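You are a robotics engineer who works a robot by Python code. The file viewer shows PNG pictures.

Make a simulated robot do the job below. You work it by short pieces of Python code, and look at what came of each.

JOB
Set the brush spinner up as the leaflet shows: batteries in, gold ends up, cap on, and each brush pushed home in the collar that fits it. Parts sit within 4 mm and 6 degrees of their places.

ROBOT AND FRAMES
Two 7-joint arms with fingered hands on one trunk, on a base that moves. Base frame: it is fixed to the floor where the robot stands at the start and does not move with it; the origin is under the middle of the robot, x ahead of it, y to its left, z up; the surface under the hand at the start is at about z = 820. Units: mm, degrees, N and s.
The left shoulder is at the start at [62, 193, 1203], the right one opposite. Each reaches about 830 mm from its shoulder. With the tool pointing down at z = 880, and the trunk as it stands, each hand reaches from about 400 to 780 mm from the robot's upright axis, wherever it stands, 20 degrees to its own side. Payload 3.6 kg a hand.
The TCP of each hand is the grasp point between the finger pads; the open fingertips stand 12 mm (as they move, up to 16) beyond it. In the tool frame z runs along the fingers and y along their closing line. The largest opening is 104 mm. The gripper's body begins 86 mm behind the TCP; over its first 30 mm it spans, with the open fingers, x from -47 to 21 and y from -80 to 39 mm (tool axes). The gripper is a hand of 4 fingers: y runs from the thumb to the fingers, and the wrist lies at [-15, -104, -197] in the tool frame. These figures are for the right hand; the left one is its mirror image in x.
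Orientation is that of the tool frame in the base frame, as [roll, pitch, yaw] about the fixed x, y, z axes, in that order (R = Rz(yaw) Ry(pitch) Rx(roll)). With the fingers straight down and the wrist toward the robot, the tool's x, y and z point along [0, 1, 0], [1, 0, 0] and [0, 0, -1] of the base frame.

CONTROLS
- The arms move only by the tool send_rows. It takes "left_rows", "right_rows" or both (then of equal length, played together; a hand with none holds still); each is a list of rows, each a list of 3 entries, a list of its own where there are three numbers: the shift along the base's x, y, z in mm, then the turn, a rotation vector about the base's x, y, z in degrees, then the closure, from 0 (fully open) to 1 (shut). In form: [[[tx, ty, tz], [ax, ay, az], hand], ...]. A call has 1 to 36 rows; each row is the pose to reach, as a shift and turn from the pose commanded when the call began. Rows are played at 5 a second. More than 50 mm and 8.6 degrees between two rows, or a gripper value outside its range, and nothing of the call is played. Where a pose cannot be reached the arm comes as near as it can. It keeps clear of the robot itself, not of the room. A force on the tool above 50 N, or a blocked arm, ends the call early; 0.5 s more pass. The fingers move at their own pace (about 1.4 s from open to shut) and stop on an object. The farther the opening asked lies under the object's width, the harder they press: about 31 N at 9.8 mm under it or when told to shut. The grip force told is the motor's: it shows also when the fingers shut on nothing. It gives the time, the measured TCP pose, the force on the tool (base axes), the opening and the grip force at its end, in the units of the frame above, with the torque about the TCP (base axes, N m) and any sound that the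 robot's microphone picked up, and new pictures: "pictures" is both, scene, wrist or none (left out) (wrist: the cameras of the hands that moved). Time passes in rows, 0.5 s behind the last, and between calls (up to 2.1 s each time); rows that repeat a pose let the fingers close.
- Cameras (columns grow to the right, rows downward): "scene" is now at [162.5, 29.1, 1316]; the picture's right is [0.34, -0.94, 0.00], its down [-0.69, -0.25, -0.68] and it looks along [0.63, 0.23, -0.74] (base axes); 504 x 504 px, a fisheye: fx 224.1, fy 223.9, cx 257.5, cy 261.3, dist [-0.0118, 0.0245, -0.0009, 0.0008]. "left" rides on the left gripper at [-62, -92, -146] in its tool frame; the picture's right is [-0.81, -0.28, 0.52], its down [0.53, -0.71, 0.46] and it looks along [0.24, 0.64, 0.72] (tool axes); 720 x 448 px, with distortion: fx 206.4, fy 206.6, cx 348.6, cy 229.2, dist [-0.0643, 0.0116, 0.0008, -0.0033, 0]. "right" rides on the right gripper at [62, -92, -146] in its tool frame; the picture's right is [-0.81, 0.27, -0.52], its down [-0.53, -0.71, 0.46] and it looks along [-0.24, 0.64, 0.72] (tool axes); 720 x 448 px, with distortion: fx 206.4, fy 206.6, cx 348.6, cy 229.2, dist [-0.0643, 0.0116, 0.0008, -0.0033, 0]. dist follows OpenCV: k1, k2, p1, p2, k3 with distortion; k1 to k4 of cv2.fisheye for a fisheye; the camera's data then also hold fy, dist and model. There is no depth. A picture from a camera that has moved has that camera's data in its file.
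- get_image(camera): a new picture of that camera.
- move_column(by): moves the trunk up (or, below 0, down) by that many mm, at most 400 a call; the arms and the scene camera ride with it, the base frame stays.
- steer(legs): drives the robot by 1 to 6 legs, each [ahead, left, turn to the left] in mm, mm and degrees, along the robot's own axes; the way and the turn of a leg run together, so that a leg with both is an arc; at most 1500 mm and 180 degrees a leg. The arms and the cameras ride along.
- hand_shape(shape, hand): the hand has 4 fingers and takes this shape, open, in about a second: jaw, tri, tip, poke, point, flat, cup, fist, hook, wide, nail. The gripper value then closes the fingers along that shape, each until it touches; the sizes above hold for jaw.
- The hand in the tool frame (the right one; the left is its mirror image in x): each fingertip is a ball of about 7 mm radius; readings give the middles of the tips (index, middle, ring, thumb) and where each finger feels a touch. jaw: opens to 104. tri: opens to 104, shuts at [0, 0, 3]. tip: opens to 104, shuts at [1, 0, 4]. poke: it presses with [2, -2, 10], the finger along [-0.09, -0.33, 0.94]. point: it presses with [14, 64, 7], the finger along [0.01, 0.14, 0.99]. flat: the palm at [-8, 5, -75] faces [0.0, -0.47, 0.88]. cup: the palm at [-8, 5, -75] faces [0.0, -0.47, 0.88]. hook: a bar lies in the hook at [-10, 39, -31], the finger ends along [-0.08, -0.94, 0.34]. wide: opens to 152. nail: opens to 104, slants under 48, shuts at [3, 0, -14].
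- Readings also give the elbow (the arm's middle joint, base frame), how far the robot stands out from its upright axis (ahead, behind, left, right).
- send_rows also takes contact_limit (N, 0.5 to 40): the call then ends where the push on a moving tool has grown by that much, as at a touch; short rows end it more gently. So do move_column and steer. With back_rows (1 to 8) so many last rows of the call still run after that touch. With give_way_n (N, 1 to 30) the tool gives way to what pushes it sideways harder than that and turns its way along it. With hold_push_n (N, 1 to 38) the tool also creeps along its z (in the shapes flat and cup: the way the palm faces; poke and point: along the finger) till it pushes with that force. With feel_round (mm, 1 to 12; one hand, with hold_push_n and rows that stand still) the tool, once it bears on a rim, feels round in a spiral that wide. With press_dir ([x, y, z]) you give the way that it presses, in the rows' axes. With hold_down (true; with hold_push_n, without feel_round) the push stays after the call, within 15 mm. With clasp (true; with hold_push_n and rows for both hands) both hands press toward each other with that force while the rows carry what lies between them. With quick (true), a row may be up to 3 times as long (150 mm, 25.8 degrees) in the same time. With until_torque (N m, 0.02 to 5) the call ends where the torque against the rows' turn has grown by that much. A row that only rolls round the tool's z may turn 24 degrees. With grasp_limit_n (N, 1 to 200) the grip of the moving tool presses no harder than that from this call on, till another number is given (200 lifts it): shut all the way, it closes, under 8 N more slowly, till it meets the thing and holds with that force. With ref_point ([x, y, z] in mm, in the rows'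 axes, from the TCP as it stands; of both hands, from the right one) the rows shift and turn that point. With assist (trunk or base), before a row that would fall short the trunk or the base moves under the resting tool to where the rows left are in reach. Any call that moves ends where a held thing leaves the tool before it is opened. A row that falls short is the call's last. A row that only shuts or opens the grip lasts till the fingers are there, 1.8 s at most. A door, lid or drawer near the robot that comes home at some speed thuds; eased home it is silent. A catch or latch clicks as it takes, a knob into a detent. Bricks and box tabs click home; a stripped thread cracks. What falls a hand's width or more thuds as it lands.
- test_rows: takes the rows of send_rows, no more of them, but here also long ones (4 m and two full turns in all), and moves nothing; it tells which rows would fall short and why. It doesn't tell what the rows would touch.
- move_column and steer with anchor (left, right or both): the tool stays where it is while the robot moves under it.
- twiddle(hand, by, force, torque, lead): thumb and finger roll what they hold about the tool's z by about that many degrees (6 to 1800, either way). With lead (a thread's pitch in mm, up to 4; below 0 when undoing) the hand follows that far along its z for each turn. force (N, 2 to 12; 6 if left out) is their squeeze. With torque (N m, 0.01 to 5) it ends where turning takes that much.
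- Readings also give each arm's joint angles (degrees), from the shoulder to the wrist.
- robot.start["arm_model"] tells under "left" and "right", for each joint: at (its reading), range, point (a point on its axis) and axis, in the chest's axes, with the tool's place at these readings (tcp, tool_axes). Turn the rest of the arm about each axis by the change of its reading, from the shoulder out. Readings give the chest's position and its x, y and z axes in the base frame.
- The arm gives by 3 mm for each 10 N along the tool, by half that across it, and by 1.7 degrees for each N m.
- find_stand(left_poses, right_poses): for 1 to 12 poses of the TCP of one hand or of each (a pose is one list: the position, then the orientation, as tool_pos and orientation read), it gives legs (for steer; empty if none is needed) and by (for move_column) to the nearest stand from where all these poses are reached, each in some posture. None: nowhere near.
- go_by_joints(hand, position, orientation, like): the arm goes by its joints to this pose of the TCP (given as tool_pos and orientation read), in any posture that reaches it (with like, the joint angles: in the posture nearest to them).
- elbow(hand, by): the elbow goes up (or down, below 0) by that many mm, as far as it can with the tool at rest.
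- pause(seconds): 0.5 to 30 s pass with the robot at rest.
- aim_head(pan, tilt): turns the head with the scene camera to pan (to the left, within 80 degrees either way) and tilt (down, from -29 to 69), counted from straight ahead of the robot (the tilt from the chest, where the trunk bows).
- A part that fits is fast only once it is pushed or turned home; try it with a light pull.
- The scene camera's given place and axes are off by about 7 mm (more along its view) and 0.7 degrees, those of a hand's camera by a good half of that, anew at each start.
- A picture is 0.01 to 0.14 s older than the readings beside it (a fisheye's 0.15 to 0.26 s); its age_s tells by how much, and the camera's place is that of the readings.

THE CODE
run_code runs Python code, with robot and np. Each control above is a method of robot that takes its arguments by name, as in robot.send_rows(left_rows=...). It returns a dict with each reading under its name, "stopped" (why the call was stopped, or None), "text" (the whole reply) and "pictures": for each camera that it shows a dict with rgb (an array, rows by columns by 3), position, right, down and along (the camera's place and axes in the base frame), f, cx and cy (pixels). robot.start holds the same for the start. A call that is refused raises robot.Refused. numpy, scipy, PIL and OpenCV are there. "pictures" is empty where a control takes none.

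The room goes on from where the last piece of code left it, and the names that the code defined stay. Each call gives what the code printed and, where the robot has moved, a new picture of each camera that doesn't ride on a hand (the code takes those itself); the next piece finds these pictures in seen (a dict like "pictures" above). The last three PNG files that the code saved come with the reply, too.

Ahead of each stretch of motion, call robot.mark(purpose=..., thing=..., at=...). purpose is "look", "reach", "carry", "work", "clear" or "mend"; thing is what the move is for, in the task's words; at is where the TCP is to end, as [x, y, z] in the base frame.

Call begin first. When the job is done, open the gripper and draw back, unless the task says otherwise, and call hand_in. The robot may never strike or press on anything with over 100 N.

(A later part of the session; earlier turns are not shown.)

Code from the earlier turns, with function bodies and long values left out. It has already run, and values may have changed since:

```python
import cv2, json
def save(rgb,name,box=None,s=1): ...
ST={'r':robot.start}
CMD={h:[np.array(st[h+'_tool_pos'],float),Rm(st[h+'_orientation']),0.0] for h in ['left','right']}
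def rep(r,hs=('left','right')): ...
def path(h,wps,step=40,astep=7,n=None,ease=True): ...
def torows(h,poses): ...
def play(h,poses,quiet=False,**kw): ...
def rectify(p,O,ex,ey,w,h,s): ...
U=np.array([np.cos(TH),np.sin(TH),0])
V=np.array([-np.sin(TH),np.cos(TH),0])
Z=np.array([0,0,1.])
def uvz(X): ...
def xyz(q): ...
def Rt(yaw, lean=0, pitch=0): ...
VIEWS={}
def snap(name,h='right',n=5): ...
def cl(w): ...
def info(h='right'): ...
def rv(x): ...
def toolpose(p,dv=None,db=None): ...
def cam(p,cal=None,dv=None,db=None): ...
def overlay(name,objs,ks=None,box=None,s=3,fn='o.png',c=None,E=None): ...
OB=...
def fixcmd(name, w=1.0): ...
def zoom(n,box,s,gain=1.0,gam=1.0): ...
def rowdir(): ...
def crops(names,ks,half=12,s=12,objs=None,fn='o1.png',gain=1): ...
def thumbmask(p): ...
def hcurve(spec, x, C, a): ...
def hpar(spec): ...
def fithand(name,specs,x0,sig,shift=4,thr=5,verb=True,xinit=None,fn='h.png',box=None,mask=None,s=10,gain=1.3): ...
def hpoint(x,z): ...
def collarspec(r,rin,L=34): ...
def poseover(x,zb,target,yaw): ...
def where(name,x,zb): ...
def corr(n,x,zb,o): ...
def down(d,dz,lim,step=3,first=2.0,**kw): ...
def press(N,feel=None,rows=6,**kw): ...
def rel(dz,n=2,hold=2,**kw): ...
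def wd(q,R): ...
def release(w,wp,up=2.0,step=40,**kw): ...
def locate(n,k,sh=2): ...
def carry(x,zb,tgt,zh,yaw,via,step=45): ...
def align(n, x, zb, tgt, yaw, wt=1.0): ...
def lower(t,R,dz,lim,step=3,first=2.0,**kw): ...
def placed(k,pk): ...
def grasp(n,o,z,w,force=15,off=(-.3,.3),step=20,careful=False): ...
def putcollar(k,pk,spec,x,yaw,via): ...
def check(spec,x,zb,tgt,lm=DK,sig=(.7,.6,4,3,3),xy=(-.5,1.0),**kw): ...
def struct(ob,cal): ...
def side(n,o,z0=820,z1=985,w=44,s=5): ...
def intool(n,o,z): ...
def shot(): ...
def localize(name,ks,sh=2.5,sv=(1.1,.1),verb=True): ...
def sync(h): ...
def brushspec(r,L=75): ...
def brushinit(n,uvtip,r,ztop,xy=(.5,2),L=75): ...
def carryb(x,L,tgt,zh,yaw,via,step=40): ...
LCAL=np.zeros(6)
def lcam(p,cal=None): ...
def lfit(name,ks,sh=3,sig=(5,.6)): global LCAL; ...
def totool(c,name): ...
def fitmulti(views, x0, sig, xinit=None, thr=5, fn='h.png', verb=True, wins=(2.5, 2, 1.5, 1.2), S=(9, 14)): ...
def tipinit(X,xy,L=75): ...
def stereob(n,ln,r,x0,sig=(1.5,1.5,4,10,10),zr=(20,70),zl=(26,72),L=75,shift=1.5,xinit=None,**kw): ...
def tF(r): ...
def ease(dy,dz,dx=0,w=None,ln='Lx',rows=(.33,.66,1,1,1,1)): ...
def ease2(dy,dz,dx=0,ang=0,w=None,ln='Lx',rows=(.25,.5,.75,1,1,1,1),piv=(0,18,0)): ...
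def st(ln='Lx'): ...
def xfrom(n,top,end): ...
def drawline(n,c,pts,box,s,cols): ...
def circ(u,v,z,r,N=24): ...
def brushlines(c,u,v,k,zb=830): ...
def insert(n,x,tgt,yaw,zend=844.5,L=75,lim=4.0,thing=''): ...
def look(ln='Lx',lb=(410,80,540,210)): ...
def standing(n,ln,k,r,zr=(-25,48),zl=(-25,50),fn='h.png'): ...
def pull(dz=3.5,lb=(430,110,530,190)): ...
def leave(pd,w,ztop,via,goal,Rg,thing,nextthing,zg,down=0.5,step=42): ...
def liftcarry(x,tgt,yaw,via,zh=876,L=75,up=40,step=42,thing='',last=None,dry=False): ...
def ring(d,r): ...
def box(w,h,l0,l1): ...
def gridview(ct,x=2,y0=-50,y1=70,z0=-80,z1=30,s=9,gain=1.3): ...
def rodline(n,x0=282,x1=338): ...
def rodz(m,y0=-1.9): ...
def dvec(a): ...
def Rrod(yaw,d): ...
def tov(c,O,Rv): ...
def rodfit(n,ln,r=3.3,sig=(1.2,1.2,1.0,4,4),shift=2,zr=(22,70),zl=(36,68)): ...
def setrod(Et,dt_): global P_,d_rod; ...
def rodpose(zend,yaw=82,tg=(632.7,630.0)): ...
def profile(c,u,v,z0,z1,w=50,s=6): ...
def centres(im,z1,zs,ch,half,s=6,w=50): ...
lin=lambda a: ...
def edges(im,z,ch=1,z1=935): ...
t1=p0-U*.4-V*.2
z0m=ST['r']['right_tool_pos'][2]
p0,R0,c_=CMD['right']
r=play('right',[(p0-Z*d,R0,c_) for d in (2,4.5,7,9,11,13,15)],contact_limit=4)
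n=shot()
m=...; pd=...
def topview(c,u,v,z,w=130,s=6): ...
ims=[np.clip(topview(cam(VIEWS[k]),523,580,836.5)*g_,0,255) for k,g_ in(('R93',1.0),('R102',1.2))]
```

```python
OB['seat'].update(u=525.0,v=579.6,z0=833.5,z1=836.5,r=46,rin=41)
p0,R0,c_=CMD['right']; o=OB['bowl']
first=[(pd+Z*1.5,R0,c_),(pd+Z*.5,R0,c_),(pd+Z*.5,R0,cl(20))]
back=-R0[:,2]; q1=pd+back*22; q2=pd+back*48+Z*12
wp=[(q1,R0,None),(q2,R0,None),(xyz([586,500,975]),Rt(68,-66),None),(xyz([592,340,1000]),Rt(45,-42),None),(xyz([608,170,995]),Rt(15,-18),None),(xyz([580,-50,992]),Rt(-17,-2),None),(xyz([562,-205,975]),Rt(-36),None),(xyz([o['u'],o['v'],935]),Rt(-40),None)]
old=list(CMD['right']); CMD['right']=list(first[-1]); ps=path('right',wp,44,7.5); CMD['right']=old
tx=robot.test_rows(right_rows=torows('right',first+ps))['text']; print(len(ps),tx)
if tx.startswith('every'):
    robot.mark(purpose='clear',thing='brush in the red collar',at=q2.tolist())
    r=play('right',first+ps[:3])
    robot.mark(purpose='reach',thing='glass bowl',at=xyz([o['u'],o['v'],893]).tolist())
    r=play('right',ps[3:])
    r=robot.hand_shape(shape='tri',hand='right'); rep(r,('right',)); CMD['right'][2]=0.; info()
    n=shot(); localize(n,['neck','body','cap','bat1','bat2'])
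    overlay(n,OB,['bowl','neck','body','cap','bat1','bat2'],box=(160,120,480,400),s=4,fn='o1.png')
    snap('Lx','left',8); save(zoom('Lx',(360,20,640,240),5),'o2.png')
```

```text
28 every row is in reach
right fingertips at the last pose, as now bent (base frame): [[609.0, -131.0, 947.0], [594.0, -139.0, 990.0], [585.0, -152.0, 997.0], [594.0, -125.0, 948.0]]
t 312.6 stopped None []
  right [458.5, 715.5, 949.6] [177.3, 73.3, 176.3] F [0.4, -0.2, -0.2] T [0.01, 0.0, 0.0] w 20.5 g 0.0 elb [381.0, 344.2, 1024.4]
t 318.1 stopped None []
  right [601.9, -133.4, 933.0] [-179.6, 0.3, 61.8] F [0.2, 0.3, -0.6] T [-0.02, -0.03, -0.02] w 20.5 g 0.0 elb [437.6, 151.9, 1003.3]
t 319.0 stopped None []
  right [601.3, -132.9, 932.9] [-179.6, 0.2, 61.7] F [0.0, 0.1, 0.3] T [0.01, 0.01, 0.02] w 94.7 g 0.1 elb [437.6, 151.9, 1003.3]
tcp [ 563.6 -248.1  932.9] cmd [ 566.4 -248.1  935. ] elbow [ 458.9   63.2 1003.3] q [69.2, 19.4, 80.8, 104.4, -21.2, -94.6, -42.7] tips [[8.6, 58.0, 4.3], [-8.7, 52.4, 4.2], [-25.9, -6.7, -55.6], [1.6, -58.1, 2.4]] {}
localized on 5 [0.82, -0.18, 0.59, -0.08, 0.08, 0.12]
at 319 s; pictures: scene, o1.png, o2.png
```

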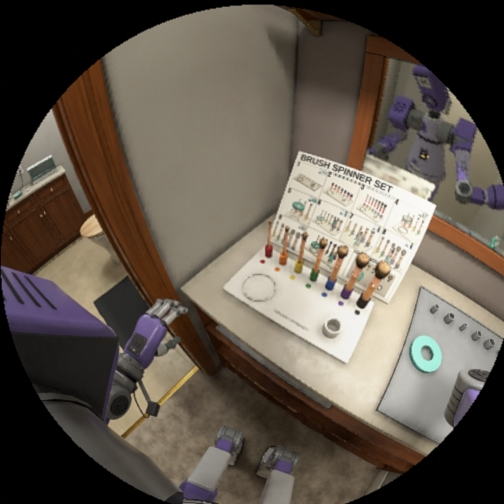

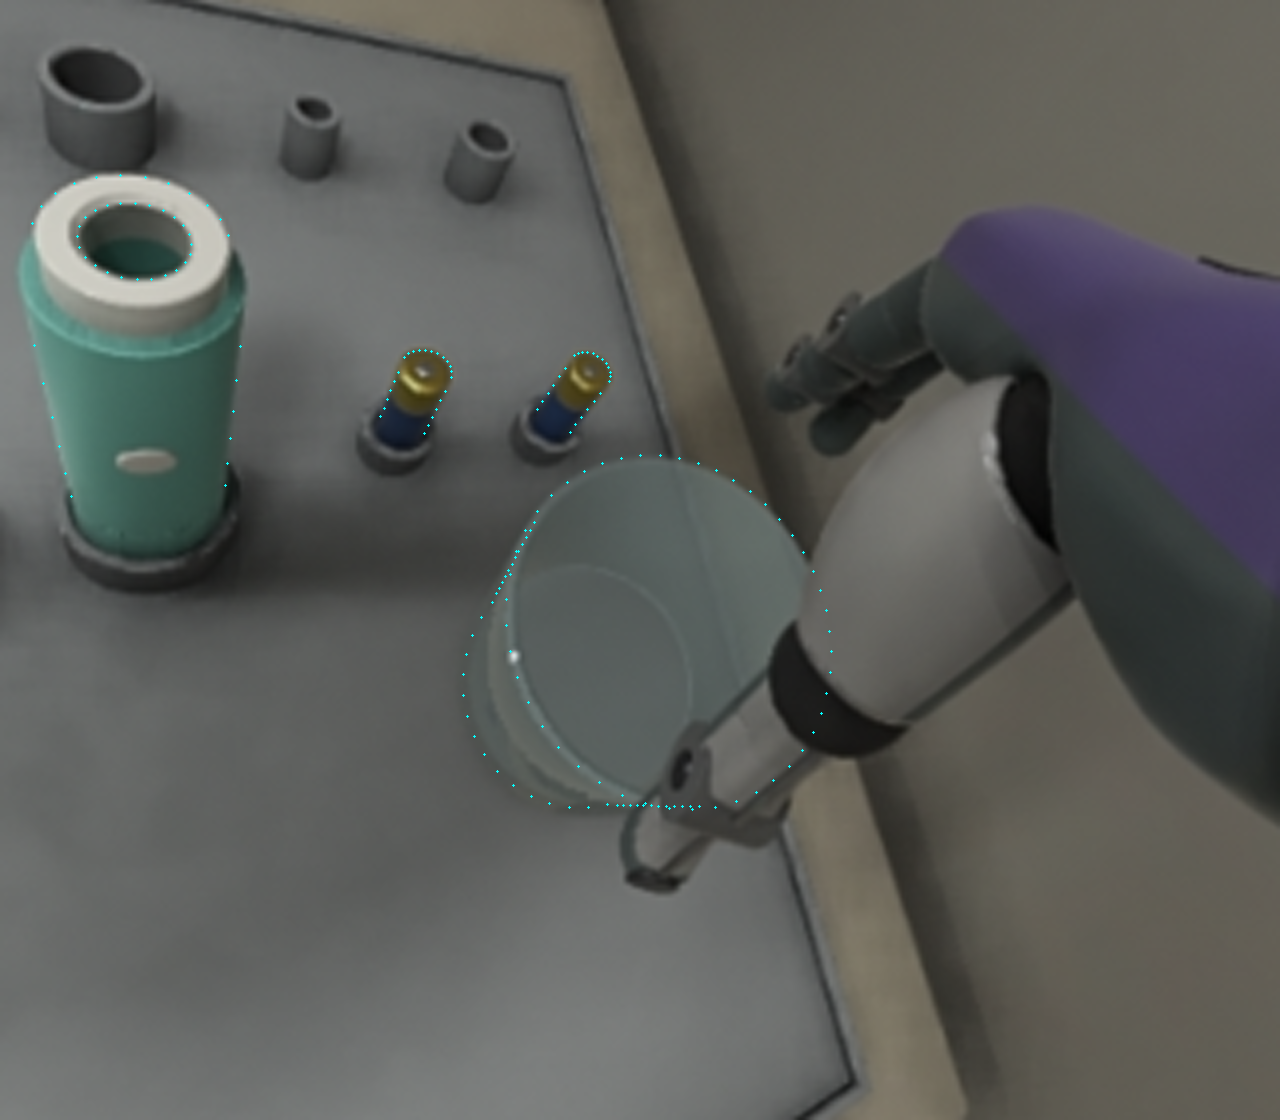

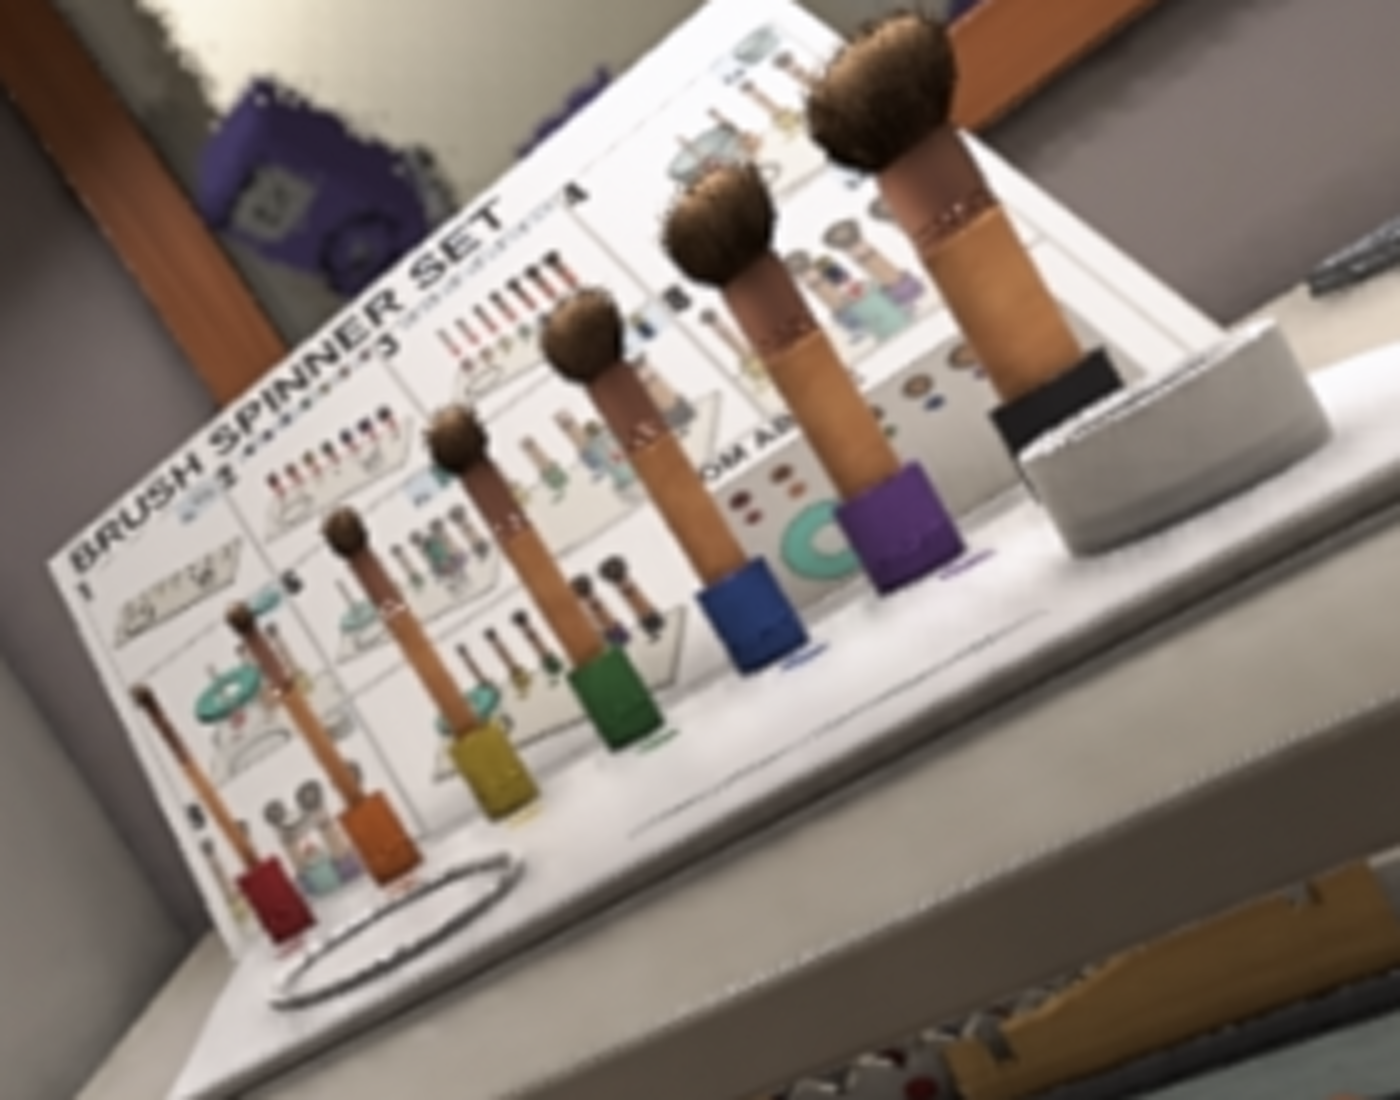

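```python
ob=dict(OB['bowl'])
r=grasp(n,ob,892,78,force=18,off=(0,0),step=10,careful=True)
n=shot(); localize(n,['neck','body','cap','bat1','bat2'])
overlay(n,OB,['bowl','bat1','bat2'],box=(230,150,450,360),s=5,fn='o1.png'); print(intool(n,ob,899.6))
```

```text
offset [-1.  -0.4 -1.1] [-0.03, 0.51, 0.51]
t 321.2 stopped None []
  right [600.9, -132.6, 891.1] [-179.6, 0.2, 61.7] F [-0.4, 0.4, 0.4] T [0.0, 0.0, -0.01] w 98.5 g 0.1 elb [420.2, 159.1, 985.5]
t 322.1 stopped None []
  right [601.2, -132.5, 890.7] [-179.6, 0.2, 61.7] F [-0.5, -0.1, -0.1] T [0.0, 0.0, -0.02] w 82.3 g 16.4 elb [421.1, 162.9, 986.1]
tcp [ 563.6 -247.7  890.7] cmd [ 566.5 -248.1  892. ] elbow [444.9  77.2 986.1] q [66.1, 16.5, 84.5, 102.1, -18.0, -88.6, -42.8] tips [[8.9, 50.5, 3.9], [-8.6, 49.7, 4.0], [-24.2, -7.1, -56.1], [0.7, -47.8, 3.3]] {'right_touch': [[8.2, 46.0, -4.9], [-7.9, 45.7, 3.1], None, [-1.5, -42.7, -2.5]]}
localized on 5 [1.59, 0.12, 0.6, -0.15, 0.04, 0.17]
[ 0.6  1.  -8.1]
at 322 s; pictures: scene, o1.png
```

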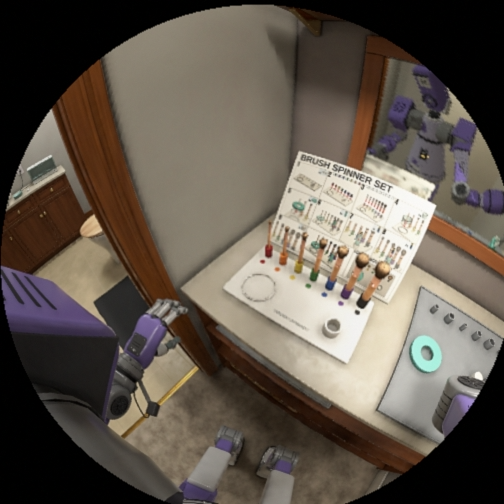

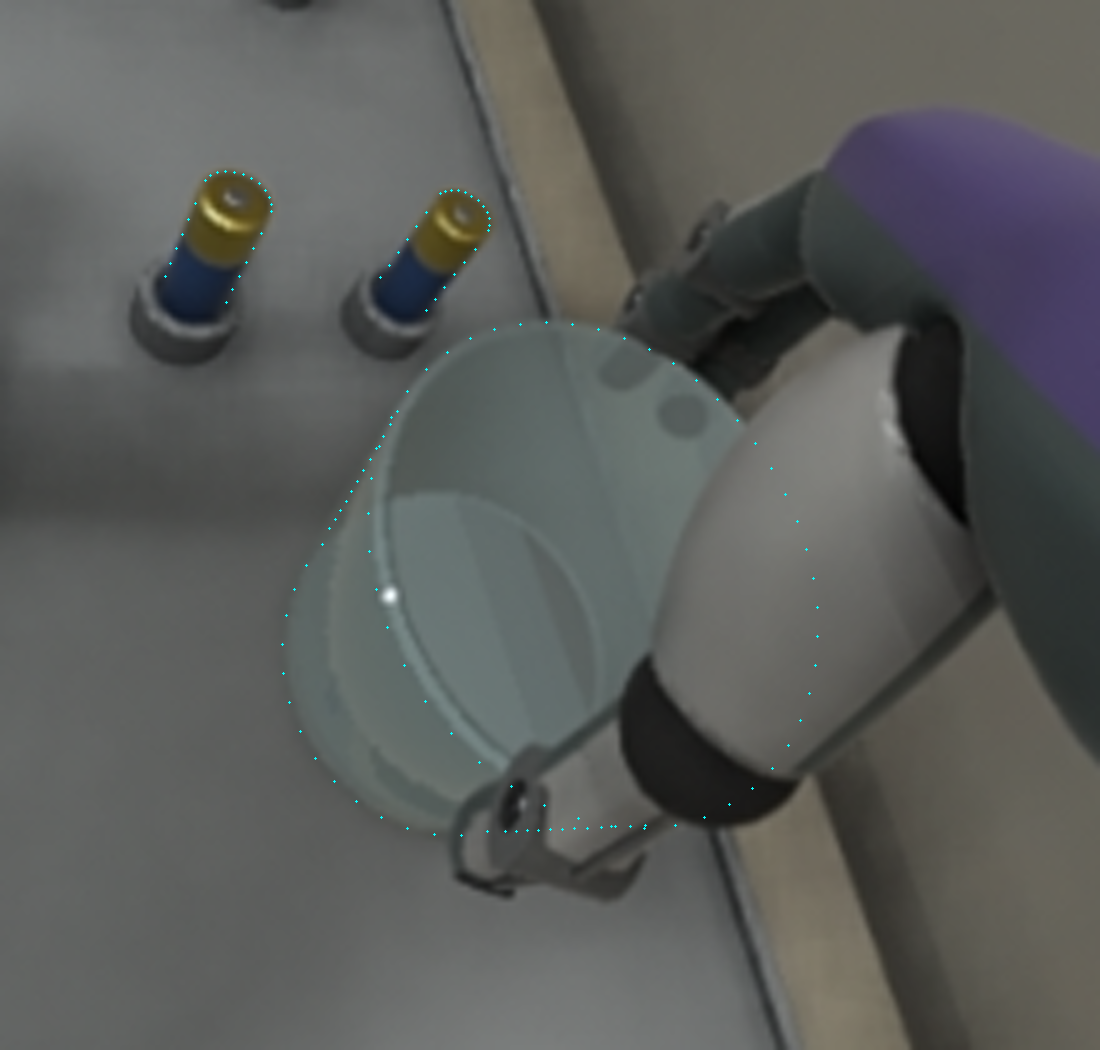

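```python
fixcmd(n); p0,R0,c_=CMD['right']; q=uvz(p0); print(q)
bt=intool(n,ob,829.8); print('bottom centre in tool',bt)
Rb=Rt(45); Rb=rv(Z*85)@R0; tb=xyz([525,579.6,846])-Rb@bt; print(uvz(tb))
def Rz_(y): return rv(Z*(y+40))@R0
wp=[(p0+Z*14,R0,None),(xyz([563,-242,945]),R0,None),(xyz([548,-150,985]),Rz_(-29),None),(xyz([585,20,1000]),Rz_(-10),None),(xyz([592,170,1005]),Rz_(6),None),(xyz([562,330,1003]),Rz_(22),None),(xyz([535,480,962]),Rz_(37),None),(tb+Z*14-V*14,Rb,None),(tb,Rb,None)]
ps=path('right',wp,38,6); print(len(ps))
for k in (8,14,20,len(ps)):
    rr=robot.test_rows(right_rows=torows('right',ps[:k])); print(k,rr['text'])
print(rr.keys())
```

```text
offset [-1.3  0.2 -0.5] [-0.12, 0.02, 0.07]
[ 565.1 -247.9  891.5]
bottom centre in tool [ 1.1  1.5 61.7]
[524.7 578.3 907.7]
26
8 every row is in reach
right fingertips at the last pose, as now bent (base frame): [[620.0, 89.0, 993.0], [618.0, 71.0, 993.0], [560.0, 59.0, 1055.0], [520.0, 87.0, 994.0]]
14 every row is in reach
right fingertips at the last pose, as now bent (base frame): [[585.0, 331.0, 1000.0], [590.0, 314.0, 1000.0], [542.0, 280.0, 1063.0], [495.0, 289.0, 1002.0]]
20 every row is in reach
right fingertips at the last pose, as now bent (base frame): [[487.0, 551.0, 982.0], [498.0, 537.0, 982.0], [466.0, 488.0, 1044.0], [419.0, 479.0, 984.0]]
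26 every row is in reach
right fingertips at the last pose, as now bent (base frame): [[421.0, 717.0, 903.0], [435.0, 707.0, 903.0], [417.0, 651.0, 965.0], [374.0, 630.0, 905.0]]
dict_keys(['stopped', 'text', 'every row is in reach', 'right fingertips at the last pose, as now bent (base frame)', 'pictures'])
at 322 s; pictures: scene
```

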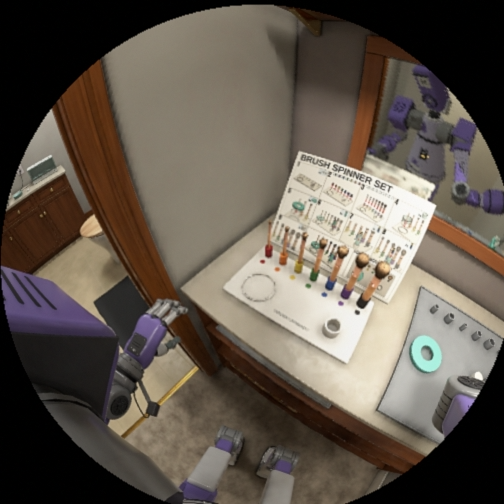

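```python
robot.mark(purpose='carry',thing='glass bowl to its seat on the board',at=(tb-Z*12.5).tolist())
r=play('right',[(p0+Z*z,R0,c_) for z in(3,8,15)]); info(); print(r['right_ft_force'])
n1=shot(); save(zoom(n1,(230,150,450,360),4,1.3),'o2.png')
tc=r.get('right_touch')
if tc and sum(t_ is not None for t_ in tc)>=3 and abs(r['right_width']-83)<4 and not r['stopped']:
    ps=path('right',wp[1:],38,6); r=play('right',ps); info()
    n=shot(); snap('Lx','left',8); localize(n,['dY','dO','dG','dB','dR','red','orange']); _=lfit('Lx',['green','blue','purple'])
    t,R=toolpose(VIEWS[n]); b=uvz(t+R@bt); print('bottom',b)
    OB['bowl2']=dict(OB['bowl'],u=b[0],v=b[1],z0=b[2],z1=b[2]+69.8); OB['seat']['kinds']=('top','in'); OB['seat']['n']=48
    overlay(n,OB,['bowl2','seat','dO','dR','dY'],box=(230,150,450,360),s=5,fn='o1.png')
    overlay('Lx',OB,['bowl2','seat'],box=(370,120,510,240),s=8,fn='o3.png',c=lcam(VIEWS['Lx']))
```

```text
t 323.2 stopped None []
  right [601.8, -133.1, 906.1] [-179.6, 0.2, 61.7] F [0.0, -0.1, -1.2] T [-0.02, -0.02, -0.03] w 82.8 g 15.2 elb [427.0, 156.9, 988.8]
tcp [ 564.1 -248.4  906.1] cmd [ 565.1 -247.9  906.5] elbow [449.5  70.2 988.8] q [66.9, 17.5, 83.1, 103.2, -18.9, -90.9, -42.5] tips [[8.9, 50.5, 3.9], [-7.9, 48.9, 4.8], [-25.0, -5.0, -64.6], [0.7, -47.8, 3.3]] {'right_touch': [[7.3, 46.5, -4.2], [-7.7, 45.0, 2.9], None, [-0.2, -42.8, -2.7]]}
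[0.0, -0.1, -1.2]
t 331.0 stopped None []
  right [400.7, 670.8, 908.9] [-179.9, 0.3, 146.6] F [0.3, 0.9, -1.0] T [0.0, 0.01, -0.04] w 82.4 g 14.6 elb [423.6, 301.6, 1040.7]
tcp [524.4 579.3 908.9] cmd [524.7 578.3 907.7] elbow [ 474.5  212.8 1040.7] q [81.3, 4.0, -70.5, 95.3, 27.5, -83.6, 49.9] tips [[9.3, 48.9, 4.0], [-7.9, 48.9, 4.8], [-24.7, -3.7, -65.8], [0.7, -47.8, 3.3]] {'right_touch': [[8.1, 46.0, -4.1], [-8.8, 44.2, 4.2], None, [-0.5, -43.0, -3.2]]}
localized on 3 [0.6, -0.51, -0.64, 0.02, 0.01, -0.03]
left cam [-1.79, 2.64, -11.02, 0.05, -1.5, -0.14] n 126 med 0.13
bottom [525.6 580.  847.4]
at 331 s; pictures: scene, o2.png, o1.png, o3.png
```

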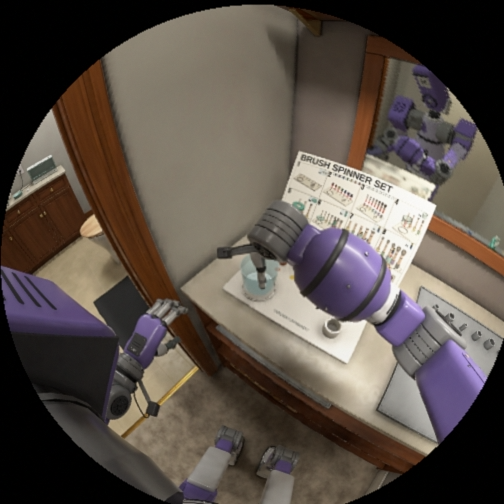

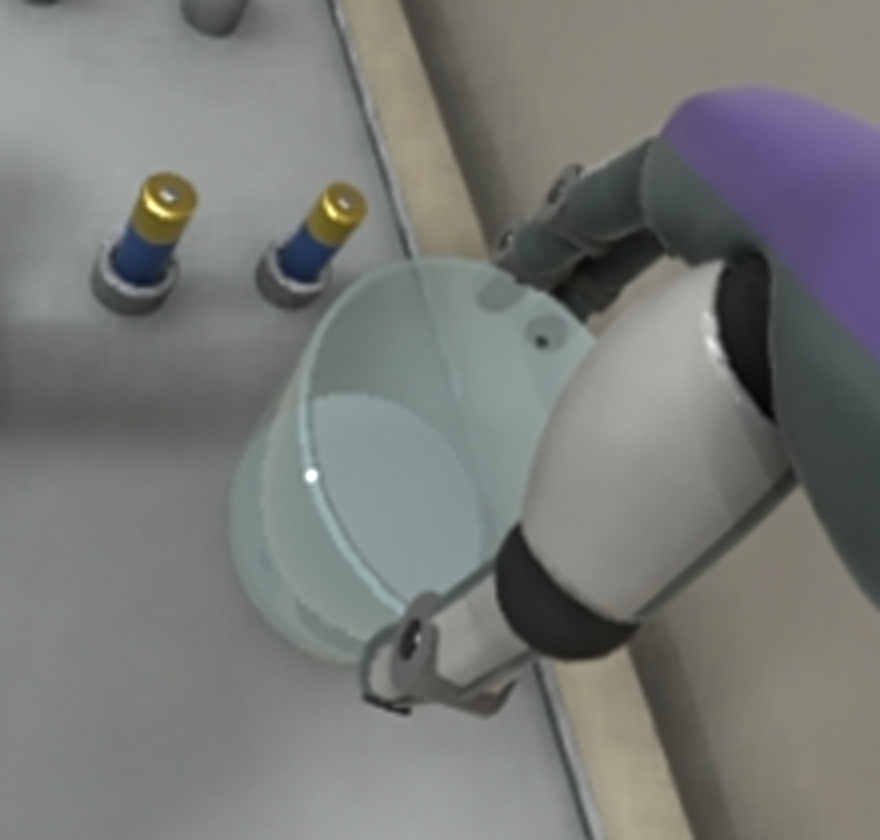

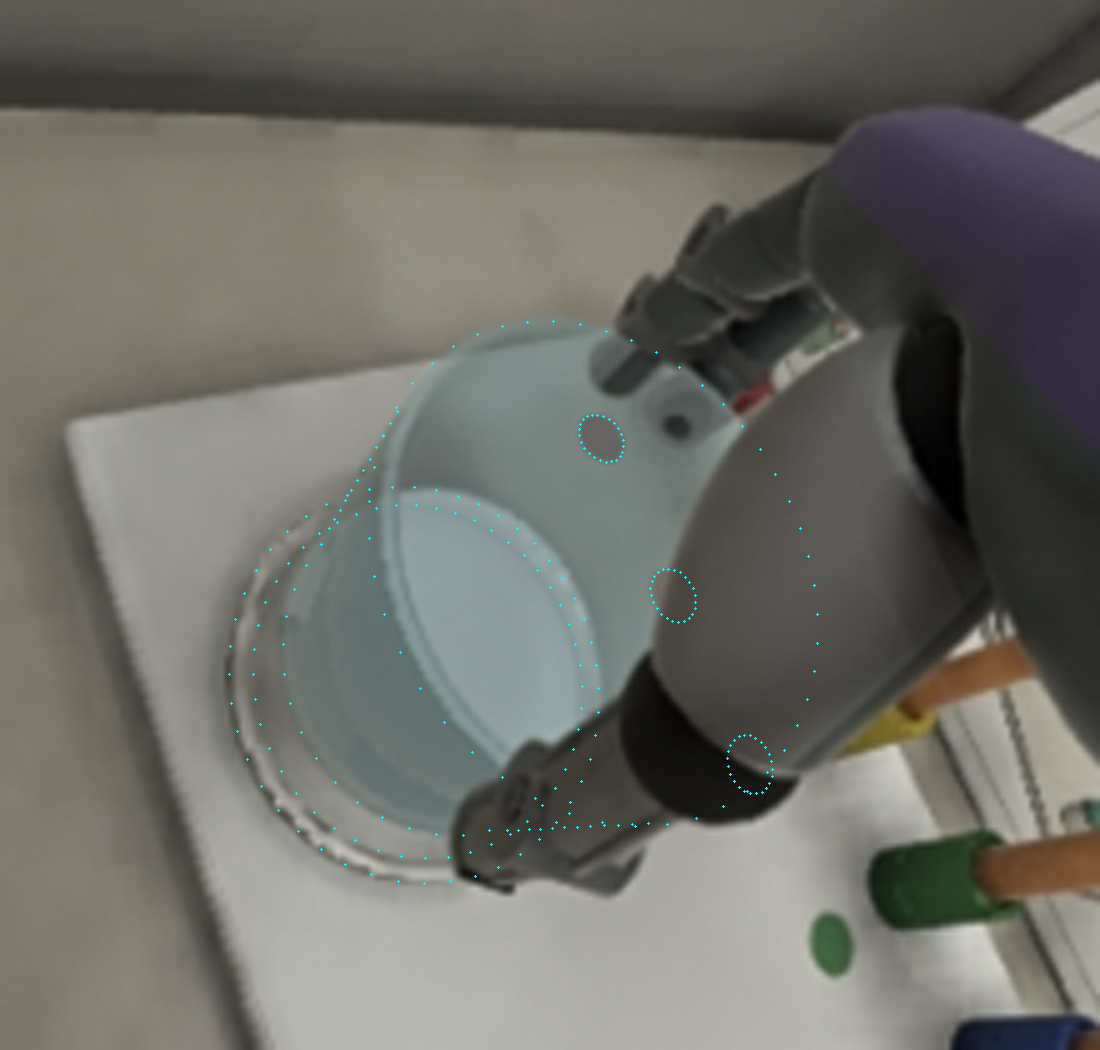

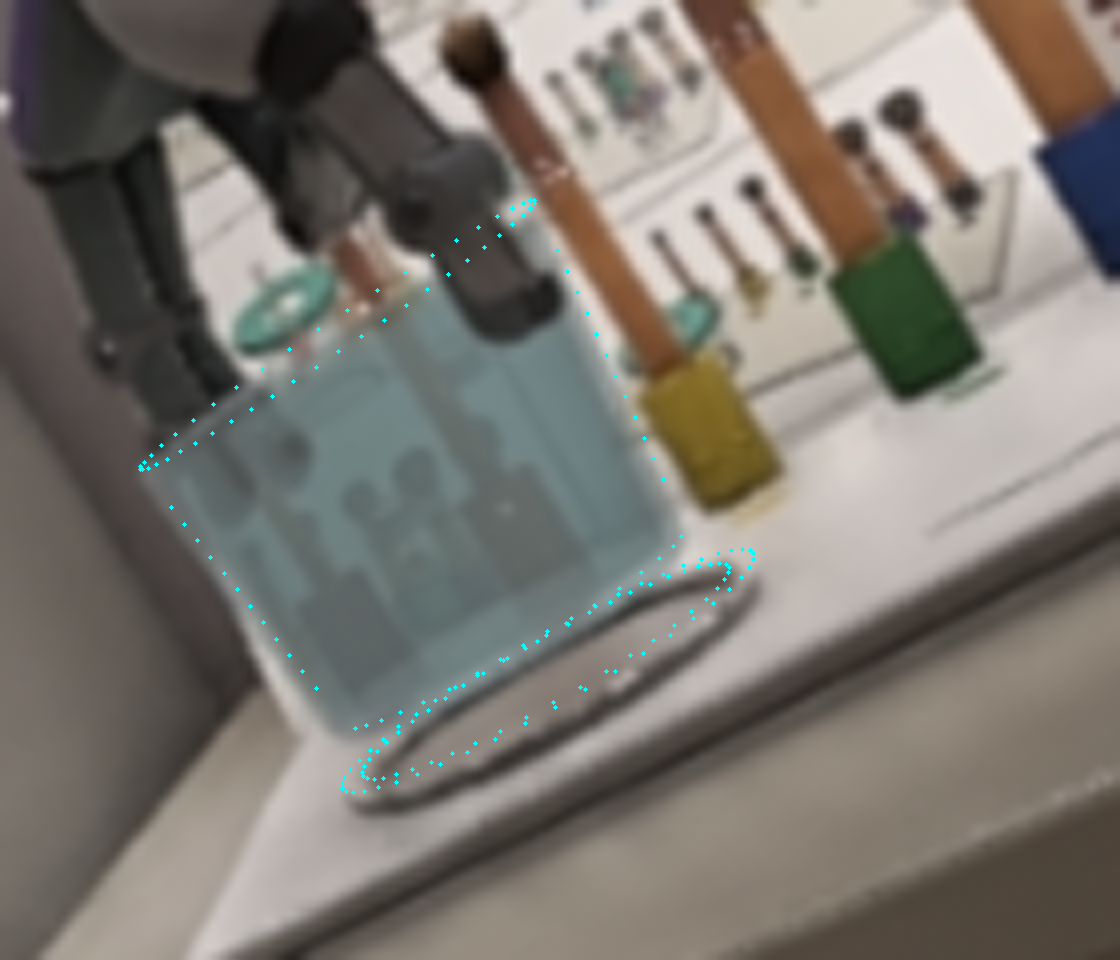

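```python
print(type(LCAL),LCAL)
LC0=np.array([-1.0,2.9,0.0,-0.27,-0.2,-0.12])
def lreset():
    if isinstance(LCAL,np.ndarray): LCAL[:]=LC0
    elif isinstance(LCAL,list): LCAL[:]=list(LC0)
    else: print('?',LCAL)
lreset(); _=lfit('Lx',['green','blue','purple','yellow','sock'],sig=(2,.25))
overlay('Lx',OB,['bowl2','seat','sock','green','purple'],box=(370,80,640,240),s=6,fn='o3.png',c=lcam(VIEWS['Lx']))
im,e=profile(lcam(VIEWS['Lx']),525,579.6,825,935,w=130,s=7); im=im.astype(np.uint8).copy()
for z in(833.5,847.4,917.2): cv2.line(im,(0,int((935-z)*7)),(910,int((935-z)*7)),(255,0,255),1)
for x_ in(-46,-38.3,0,38.3,46): cv2.line(im,(int(455+x_*7),0),(int(455+x_*7),770),(0,255,0),1)
save(im,'o1.png')
```

```text
<class 'numpy.ndarray'> [ -1.8   2.6 -11.    0.   -1.5  -0.1]
left cam [-1.49, 2.89, -0.37, -0.3, -0.26, -0.13] n 183 med 0.13
at 331 s; pictures: o3.png, o1.png
```

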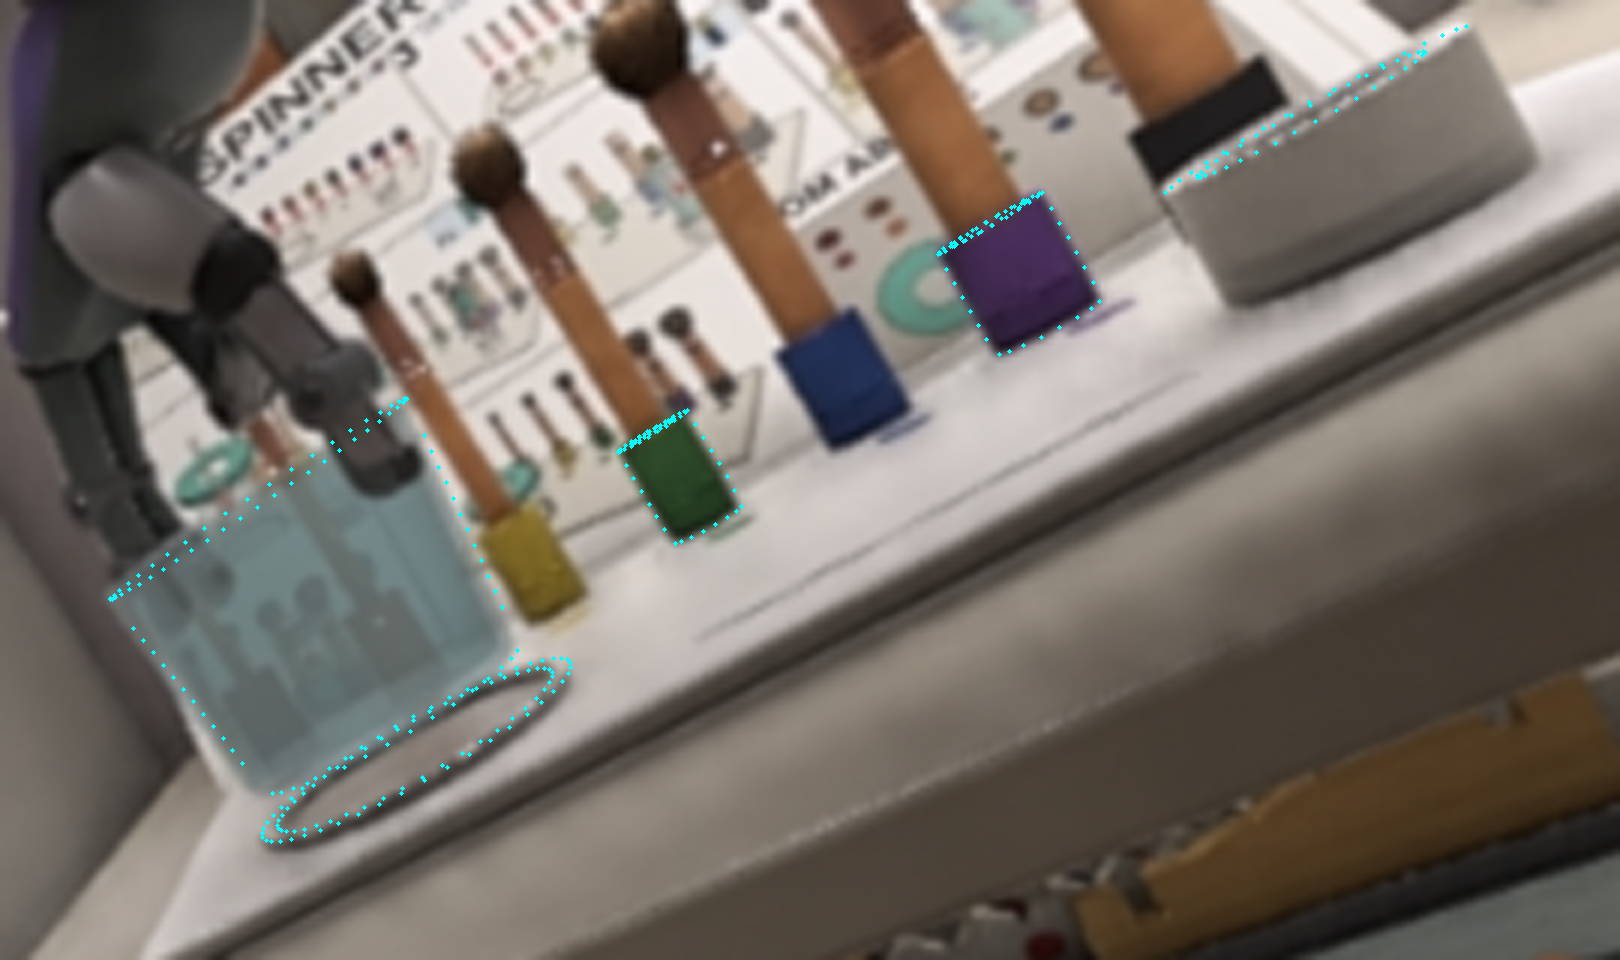

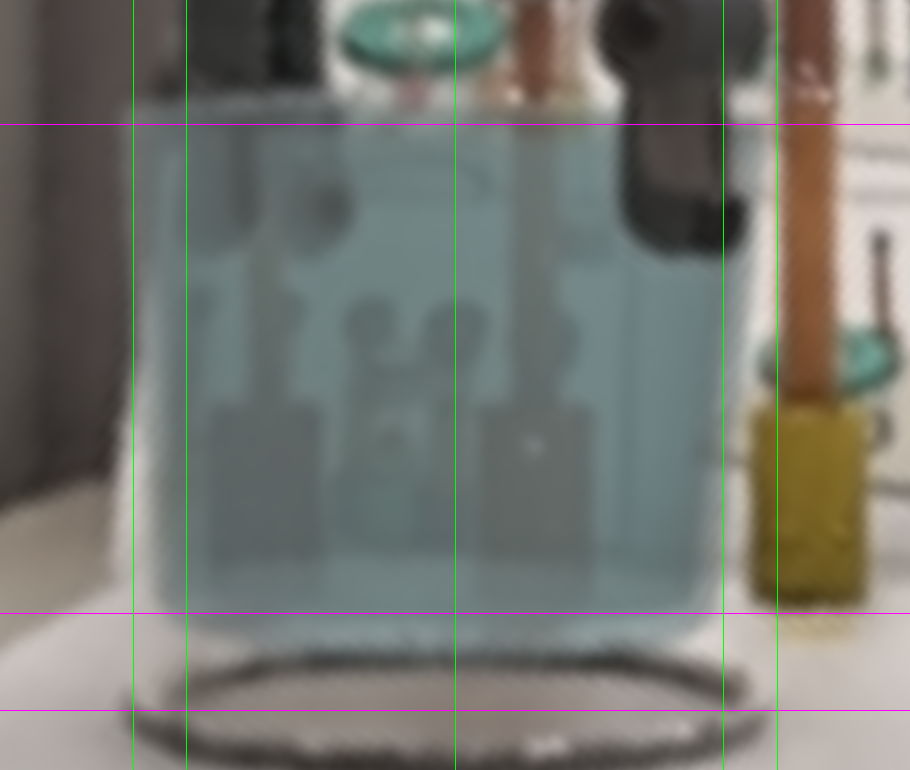

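```python
p0,R0,c_=CMD['right']; t1=p0-U*.6-V*1.2; z0m=ST['r']['right_tool_pos'][2]
r=play('right',[(t1-Z*d,R0,c_) for d in (2,5,8,10,12,13.5,15,16.5,18)],contact_limit=3); info(); print('bottom z',847.4-(z0m-r['right_tool_pos'][2]))
n=shot(); snap('Lx','left',8); localize(n,['dG','dB','dP','green','blue'])
t,R=toolpose(VIEWS[n]); b=uvz(t+R@bt); print('bottom',b)
OB['bowl2']=dict(OB['bowl'],u=525,v=579.6,z0=833.5,z1=903.3)
overlay(n,OB,['bowl2','seat'],box=(230,150,450,360),s=5,fn='o2.png')
def sidebowl(ln='Lx',z1=935):
    im,e=profile(lcam(VIEWS[ln]),525,579.6,825,z1,w=130,s=7); im=im.astype(np.uint8).copy()
    for z in(833.5,903.3): cv2.line(im,(0,int((z1-z)*7)),(910,int((z1-z)*7)),(255,0,255),1)
    for x_ in(-46,-38.3,0,38.3,46): cv2.line(im,(int(455+x_*7),0),(int(455+x_*7),im.shape[0]),(0,255,0),1)
    return im
save(sidebowl(),'o1.png')
```

```text
t 333.3 stopped stopped in row 9 (right hand): the force on the tool changed by as much as was asked; the commanded pose now lies on the row's line, as far along as the tool got []
  right [399.8, 668.8, 893.2] [179.9, 0.3, 146.5] F [-1.0, 0.8, 0.7] T [-0.01, -0.04, 0.01] w 83.7 g 13.9 elb [422.3, 300.8, 1029.0]
tcp [523.1 577.5 893.2] cmd [523.1 577.5 893.2] elbow [ 473.1  212.2 1029. ] q [79.8, 4.3, -71.3, 95.0, 26.0, -82.2, 50.1] tips [[9.3, 48.9, 4.0], [-7.9, 48.9, 4.8], [-24.7, -3.7, -65.8], [0.7, -47.8, 3.3]] {'right_touch': [[9.0, 46.3, -6.1], [-8.4, 45.1, 4.4], None, [-0.7, -42.6, -4.2]]}
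bottom z 831.7
localized on 5 [1.03, -0.45, 0.5, -0.02, 0.0, 0.01]
bottom [524.2 578.7 832.9]
at 333 s; pictures: scene, o2.png, o1.png
```

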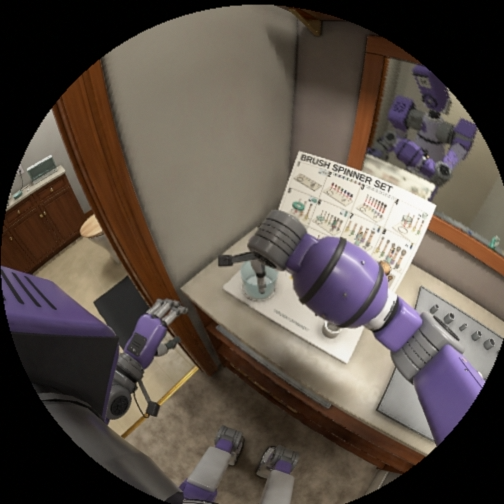

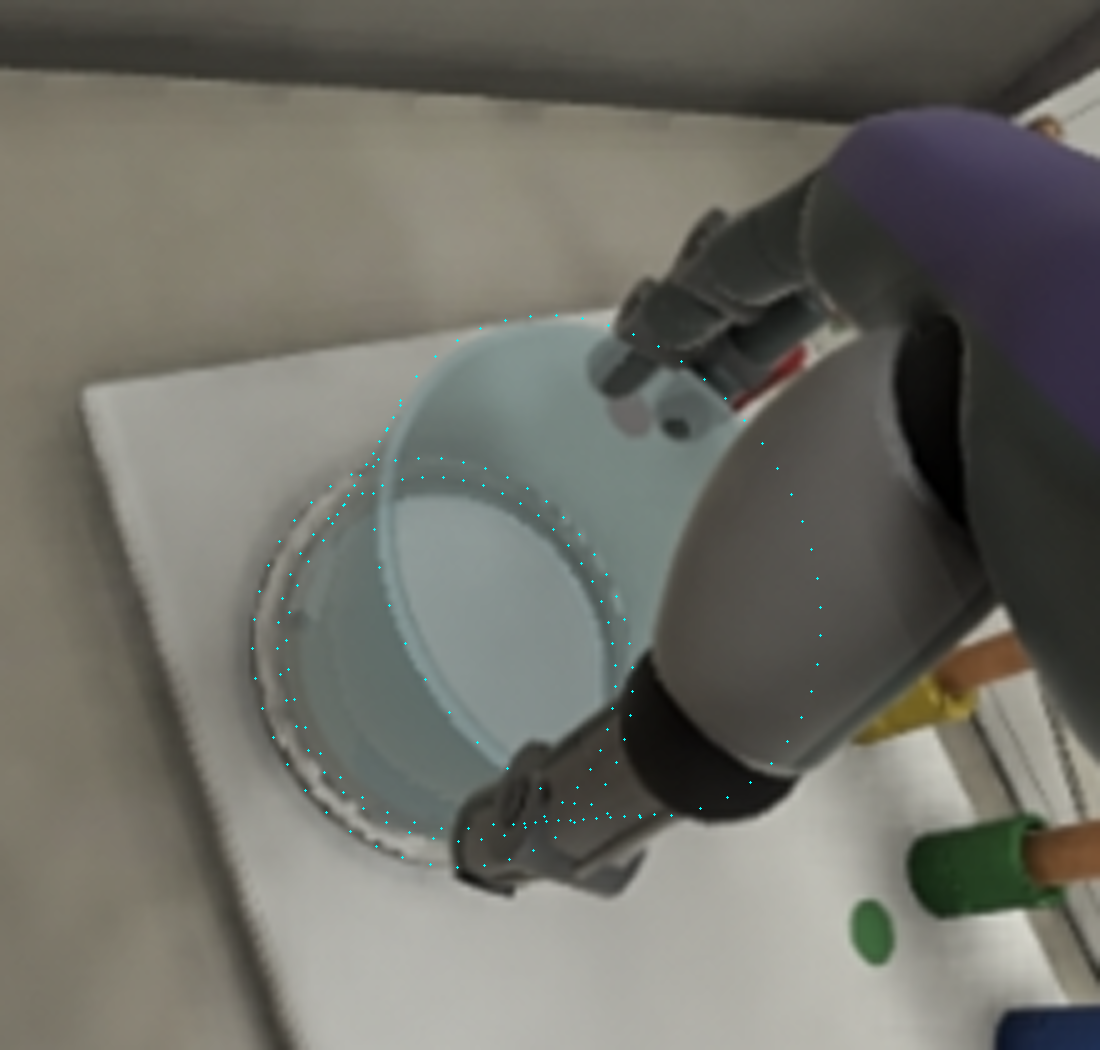

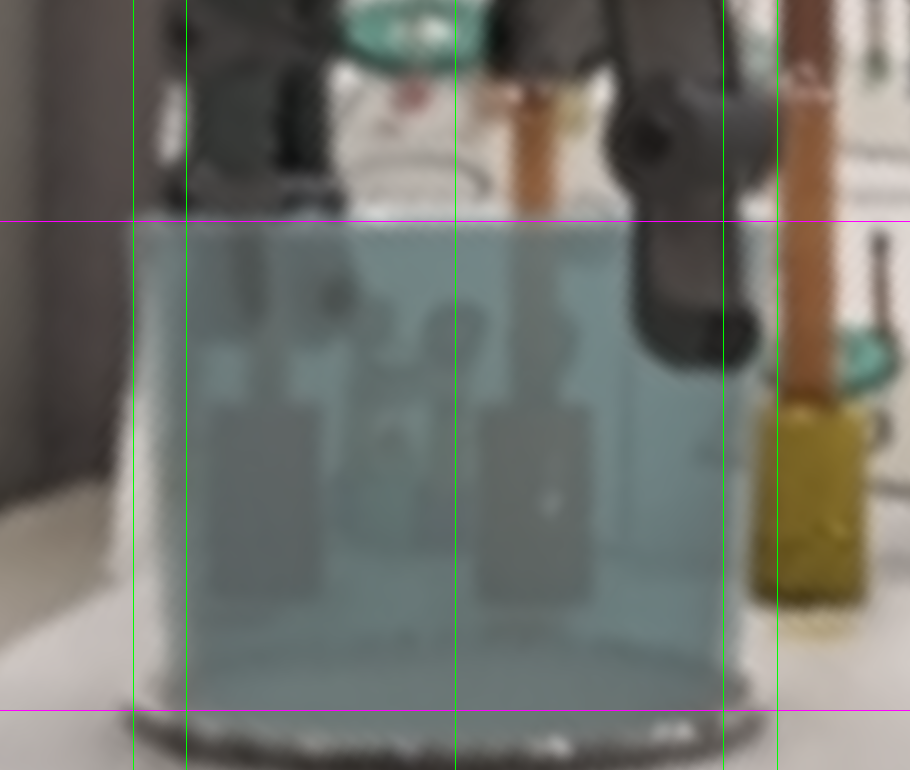

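```python
p0,R0,c_=CMD['right']; q=uvz(p0); o=OB['ring']; gp=np.array([o['u']+35.9,o['v']])
first=[(p0+Z*.5,R0,c_),(p0+Z*.5,R0,0.)]
wp=[(p0+Z*22,R0,0.),(xyz([q[0]+2,q[1]-15,942]),R0,0.),(xyz([540,450,960]),Rt(33),cl(80)),(xyz([558,320,960]),Rt(19),cl(60)),(xyz([612,180,935]),Rt(6),cl(46)),(xyz([gp[0],gp[1]+4,885]),Rt(0),cl(44)),(xyz([gp[0],gp[1],872]),Rt(0),cl(44))]
old=list(CMD['right']); CMD['right']=list(first[-1]); ps=path('right',wp,42,7); CMD['right']=old
tx=robot.test_rows(right_rows=torows('right',first+ps))['text']; print(len(ps),tx)
if tx.startswith('every'):
    robot.mark(purpose='clear',thing='glass bowl',at=xyz([q[0]+2,q[1]-15,942]).tolist())
    r=play('right',first+ps[:2])
    robot.mark(purpose='reach',thing='splash ring',at=xyz([gp[0],gp[1],841.5]).tolist())
    r=play('right',ps[2:]); info()
    n=shot(); localize(n,['ring','neck','body','cap','bat1','bat2','dK','dP','sock'])
    overlay(n,OB,['ring'],box=(240,190,440,400),s=5,fn='o1.png')
    snap('Lx','left',8); save(sidebowl(),'o2.png')
```

```text
15 every row is in reach
right fingertips at the last pose, as now bent (base frame): [[662.0, 248.0, 868.0], [665.0, 230.0, 868.0], [617.0, 204.0, 938.0], [569.0, 220.0, 870.0]]
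t 335.9 stopped None []
  right [407.2, 647.3, 946.6] [-179.7, 0.2, 145.6] F [-0.1, 0.8, -0.3] T [-0.02, 0.04, 0.01] w 99.2 g 0.1 elb [437.4, 293.4, 1046.3]
t 339.0 stopped None []
  right [615.6, 228.6, 871.7] [-179.4, -0.2, 101.7] F [0.2, -1.0, -1.0] T [-0.01, -0.01, 0.01] w 44.0 g 0.1 elb [390.9, -62.9, 1121.8]
tcp [648.5 103.5 871.7] cmd [648.5 104.3 872. ] elbow [ 371.  -138.3 1121.8] q [48.0, 75.6, -41.9, 120.1, 35.6, -63.7, 67.4] tips [[9.2, 28.4, 4.3], [-9.0, 28.7, 3.3], [-24.6, -7.5, -55.0], [-0.3, -30.0, 3.3]] {}
localized on 3 [0.28, -1.06, 0.31, 0.07, 0.02, 0.02]
at 339 s; pictures: scene, o1.png, o2.png
```

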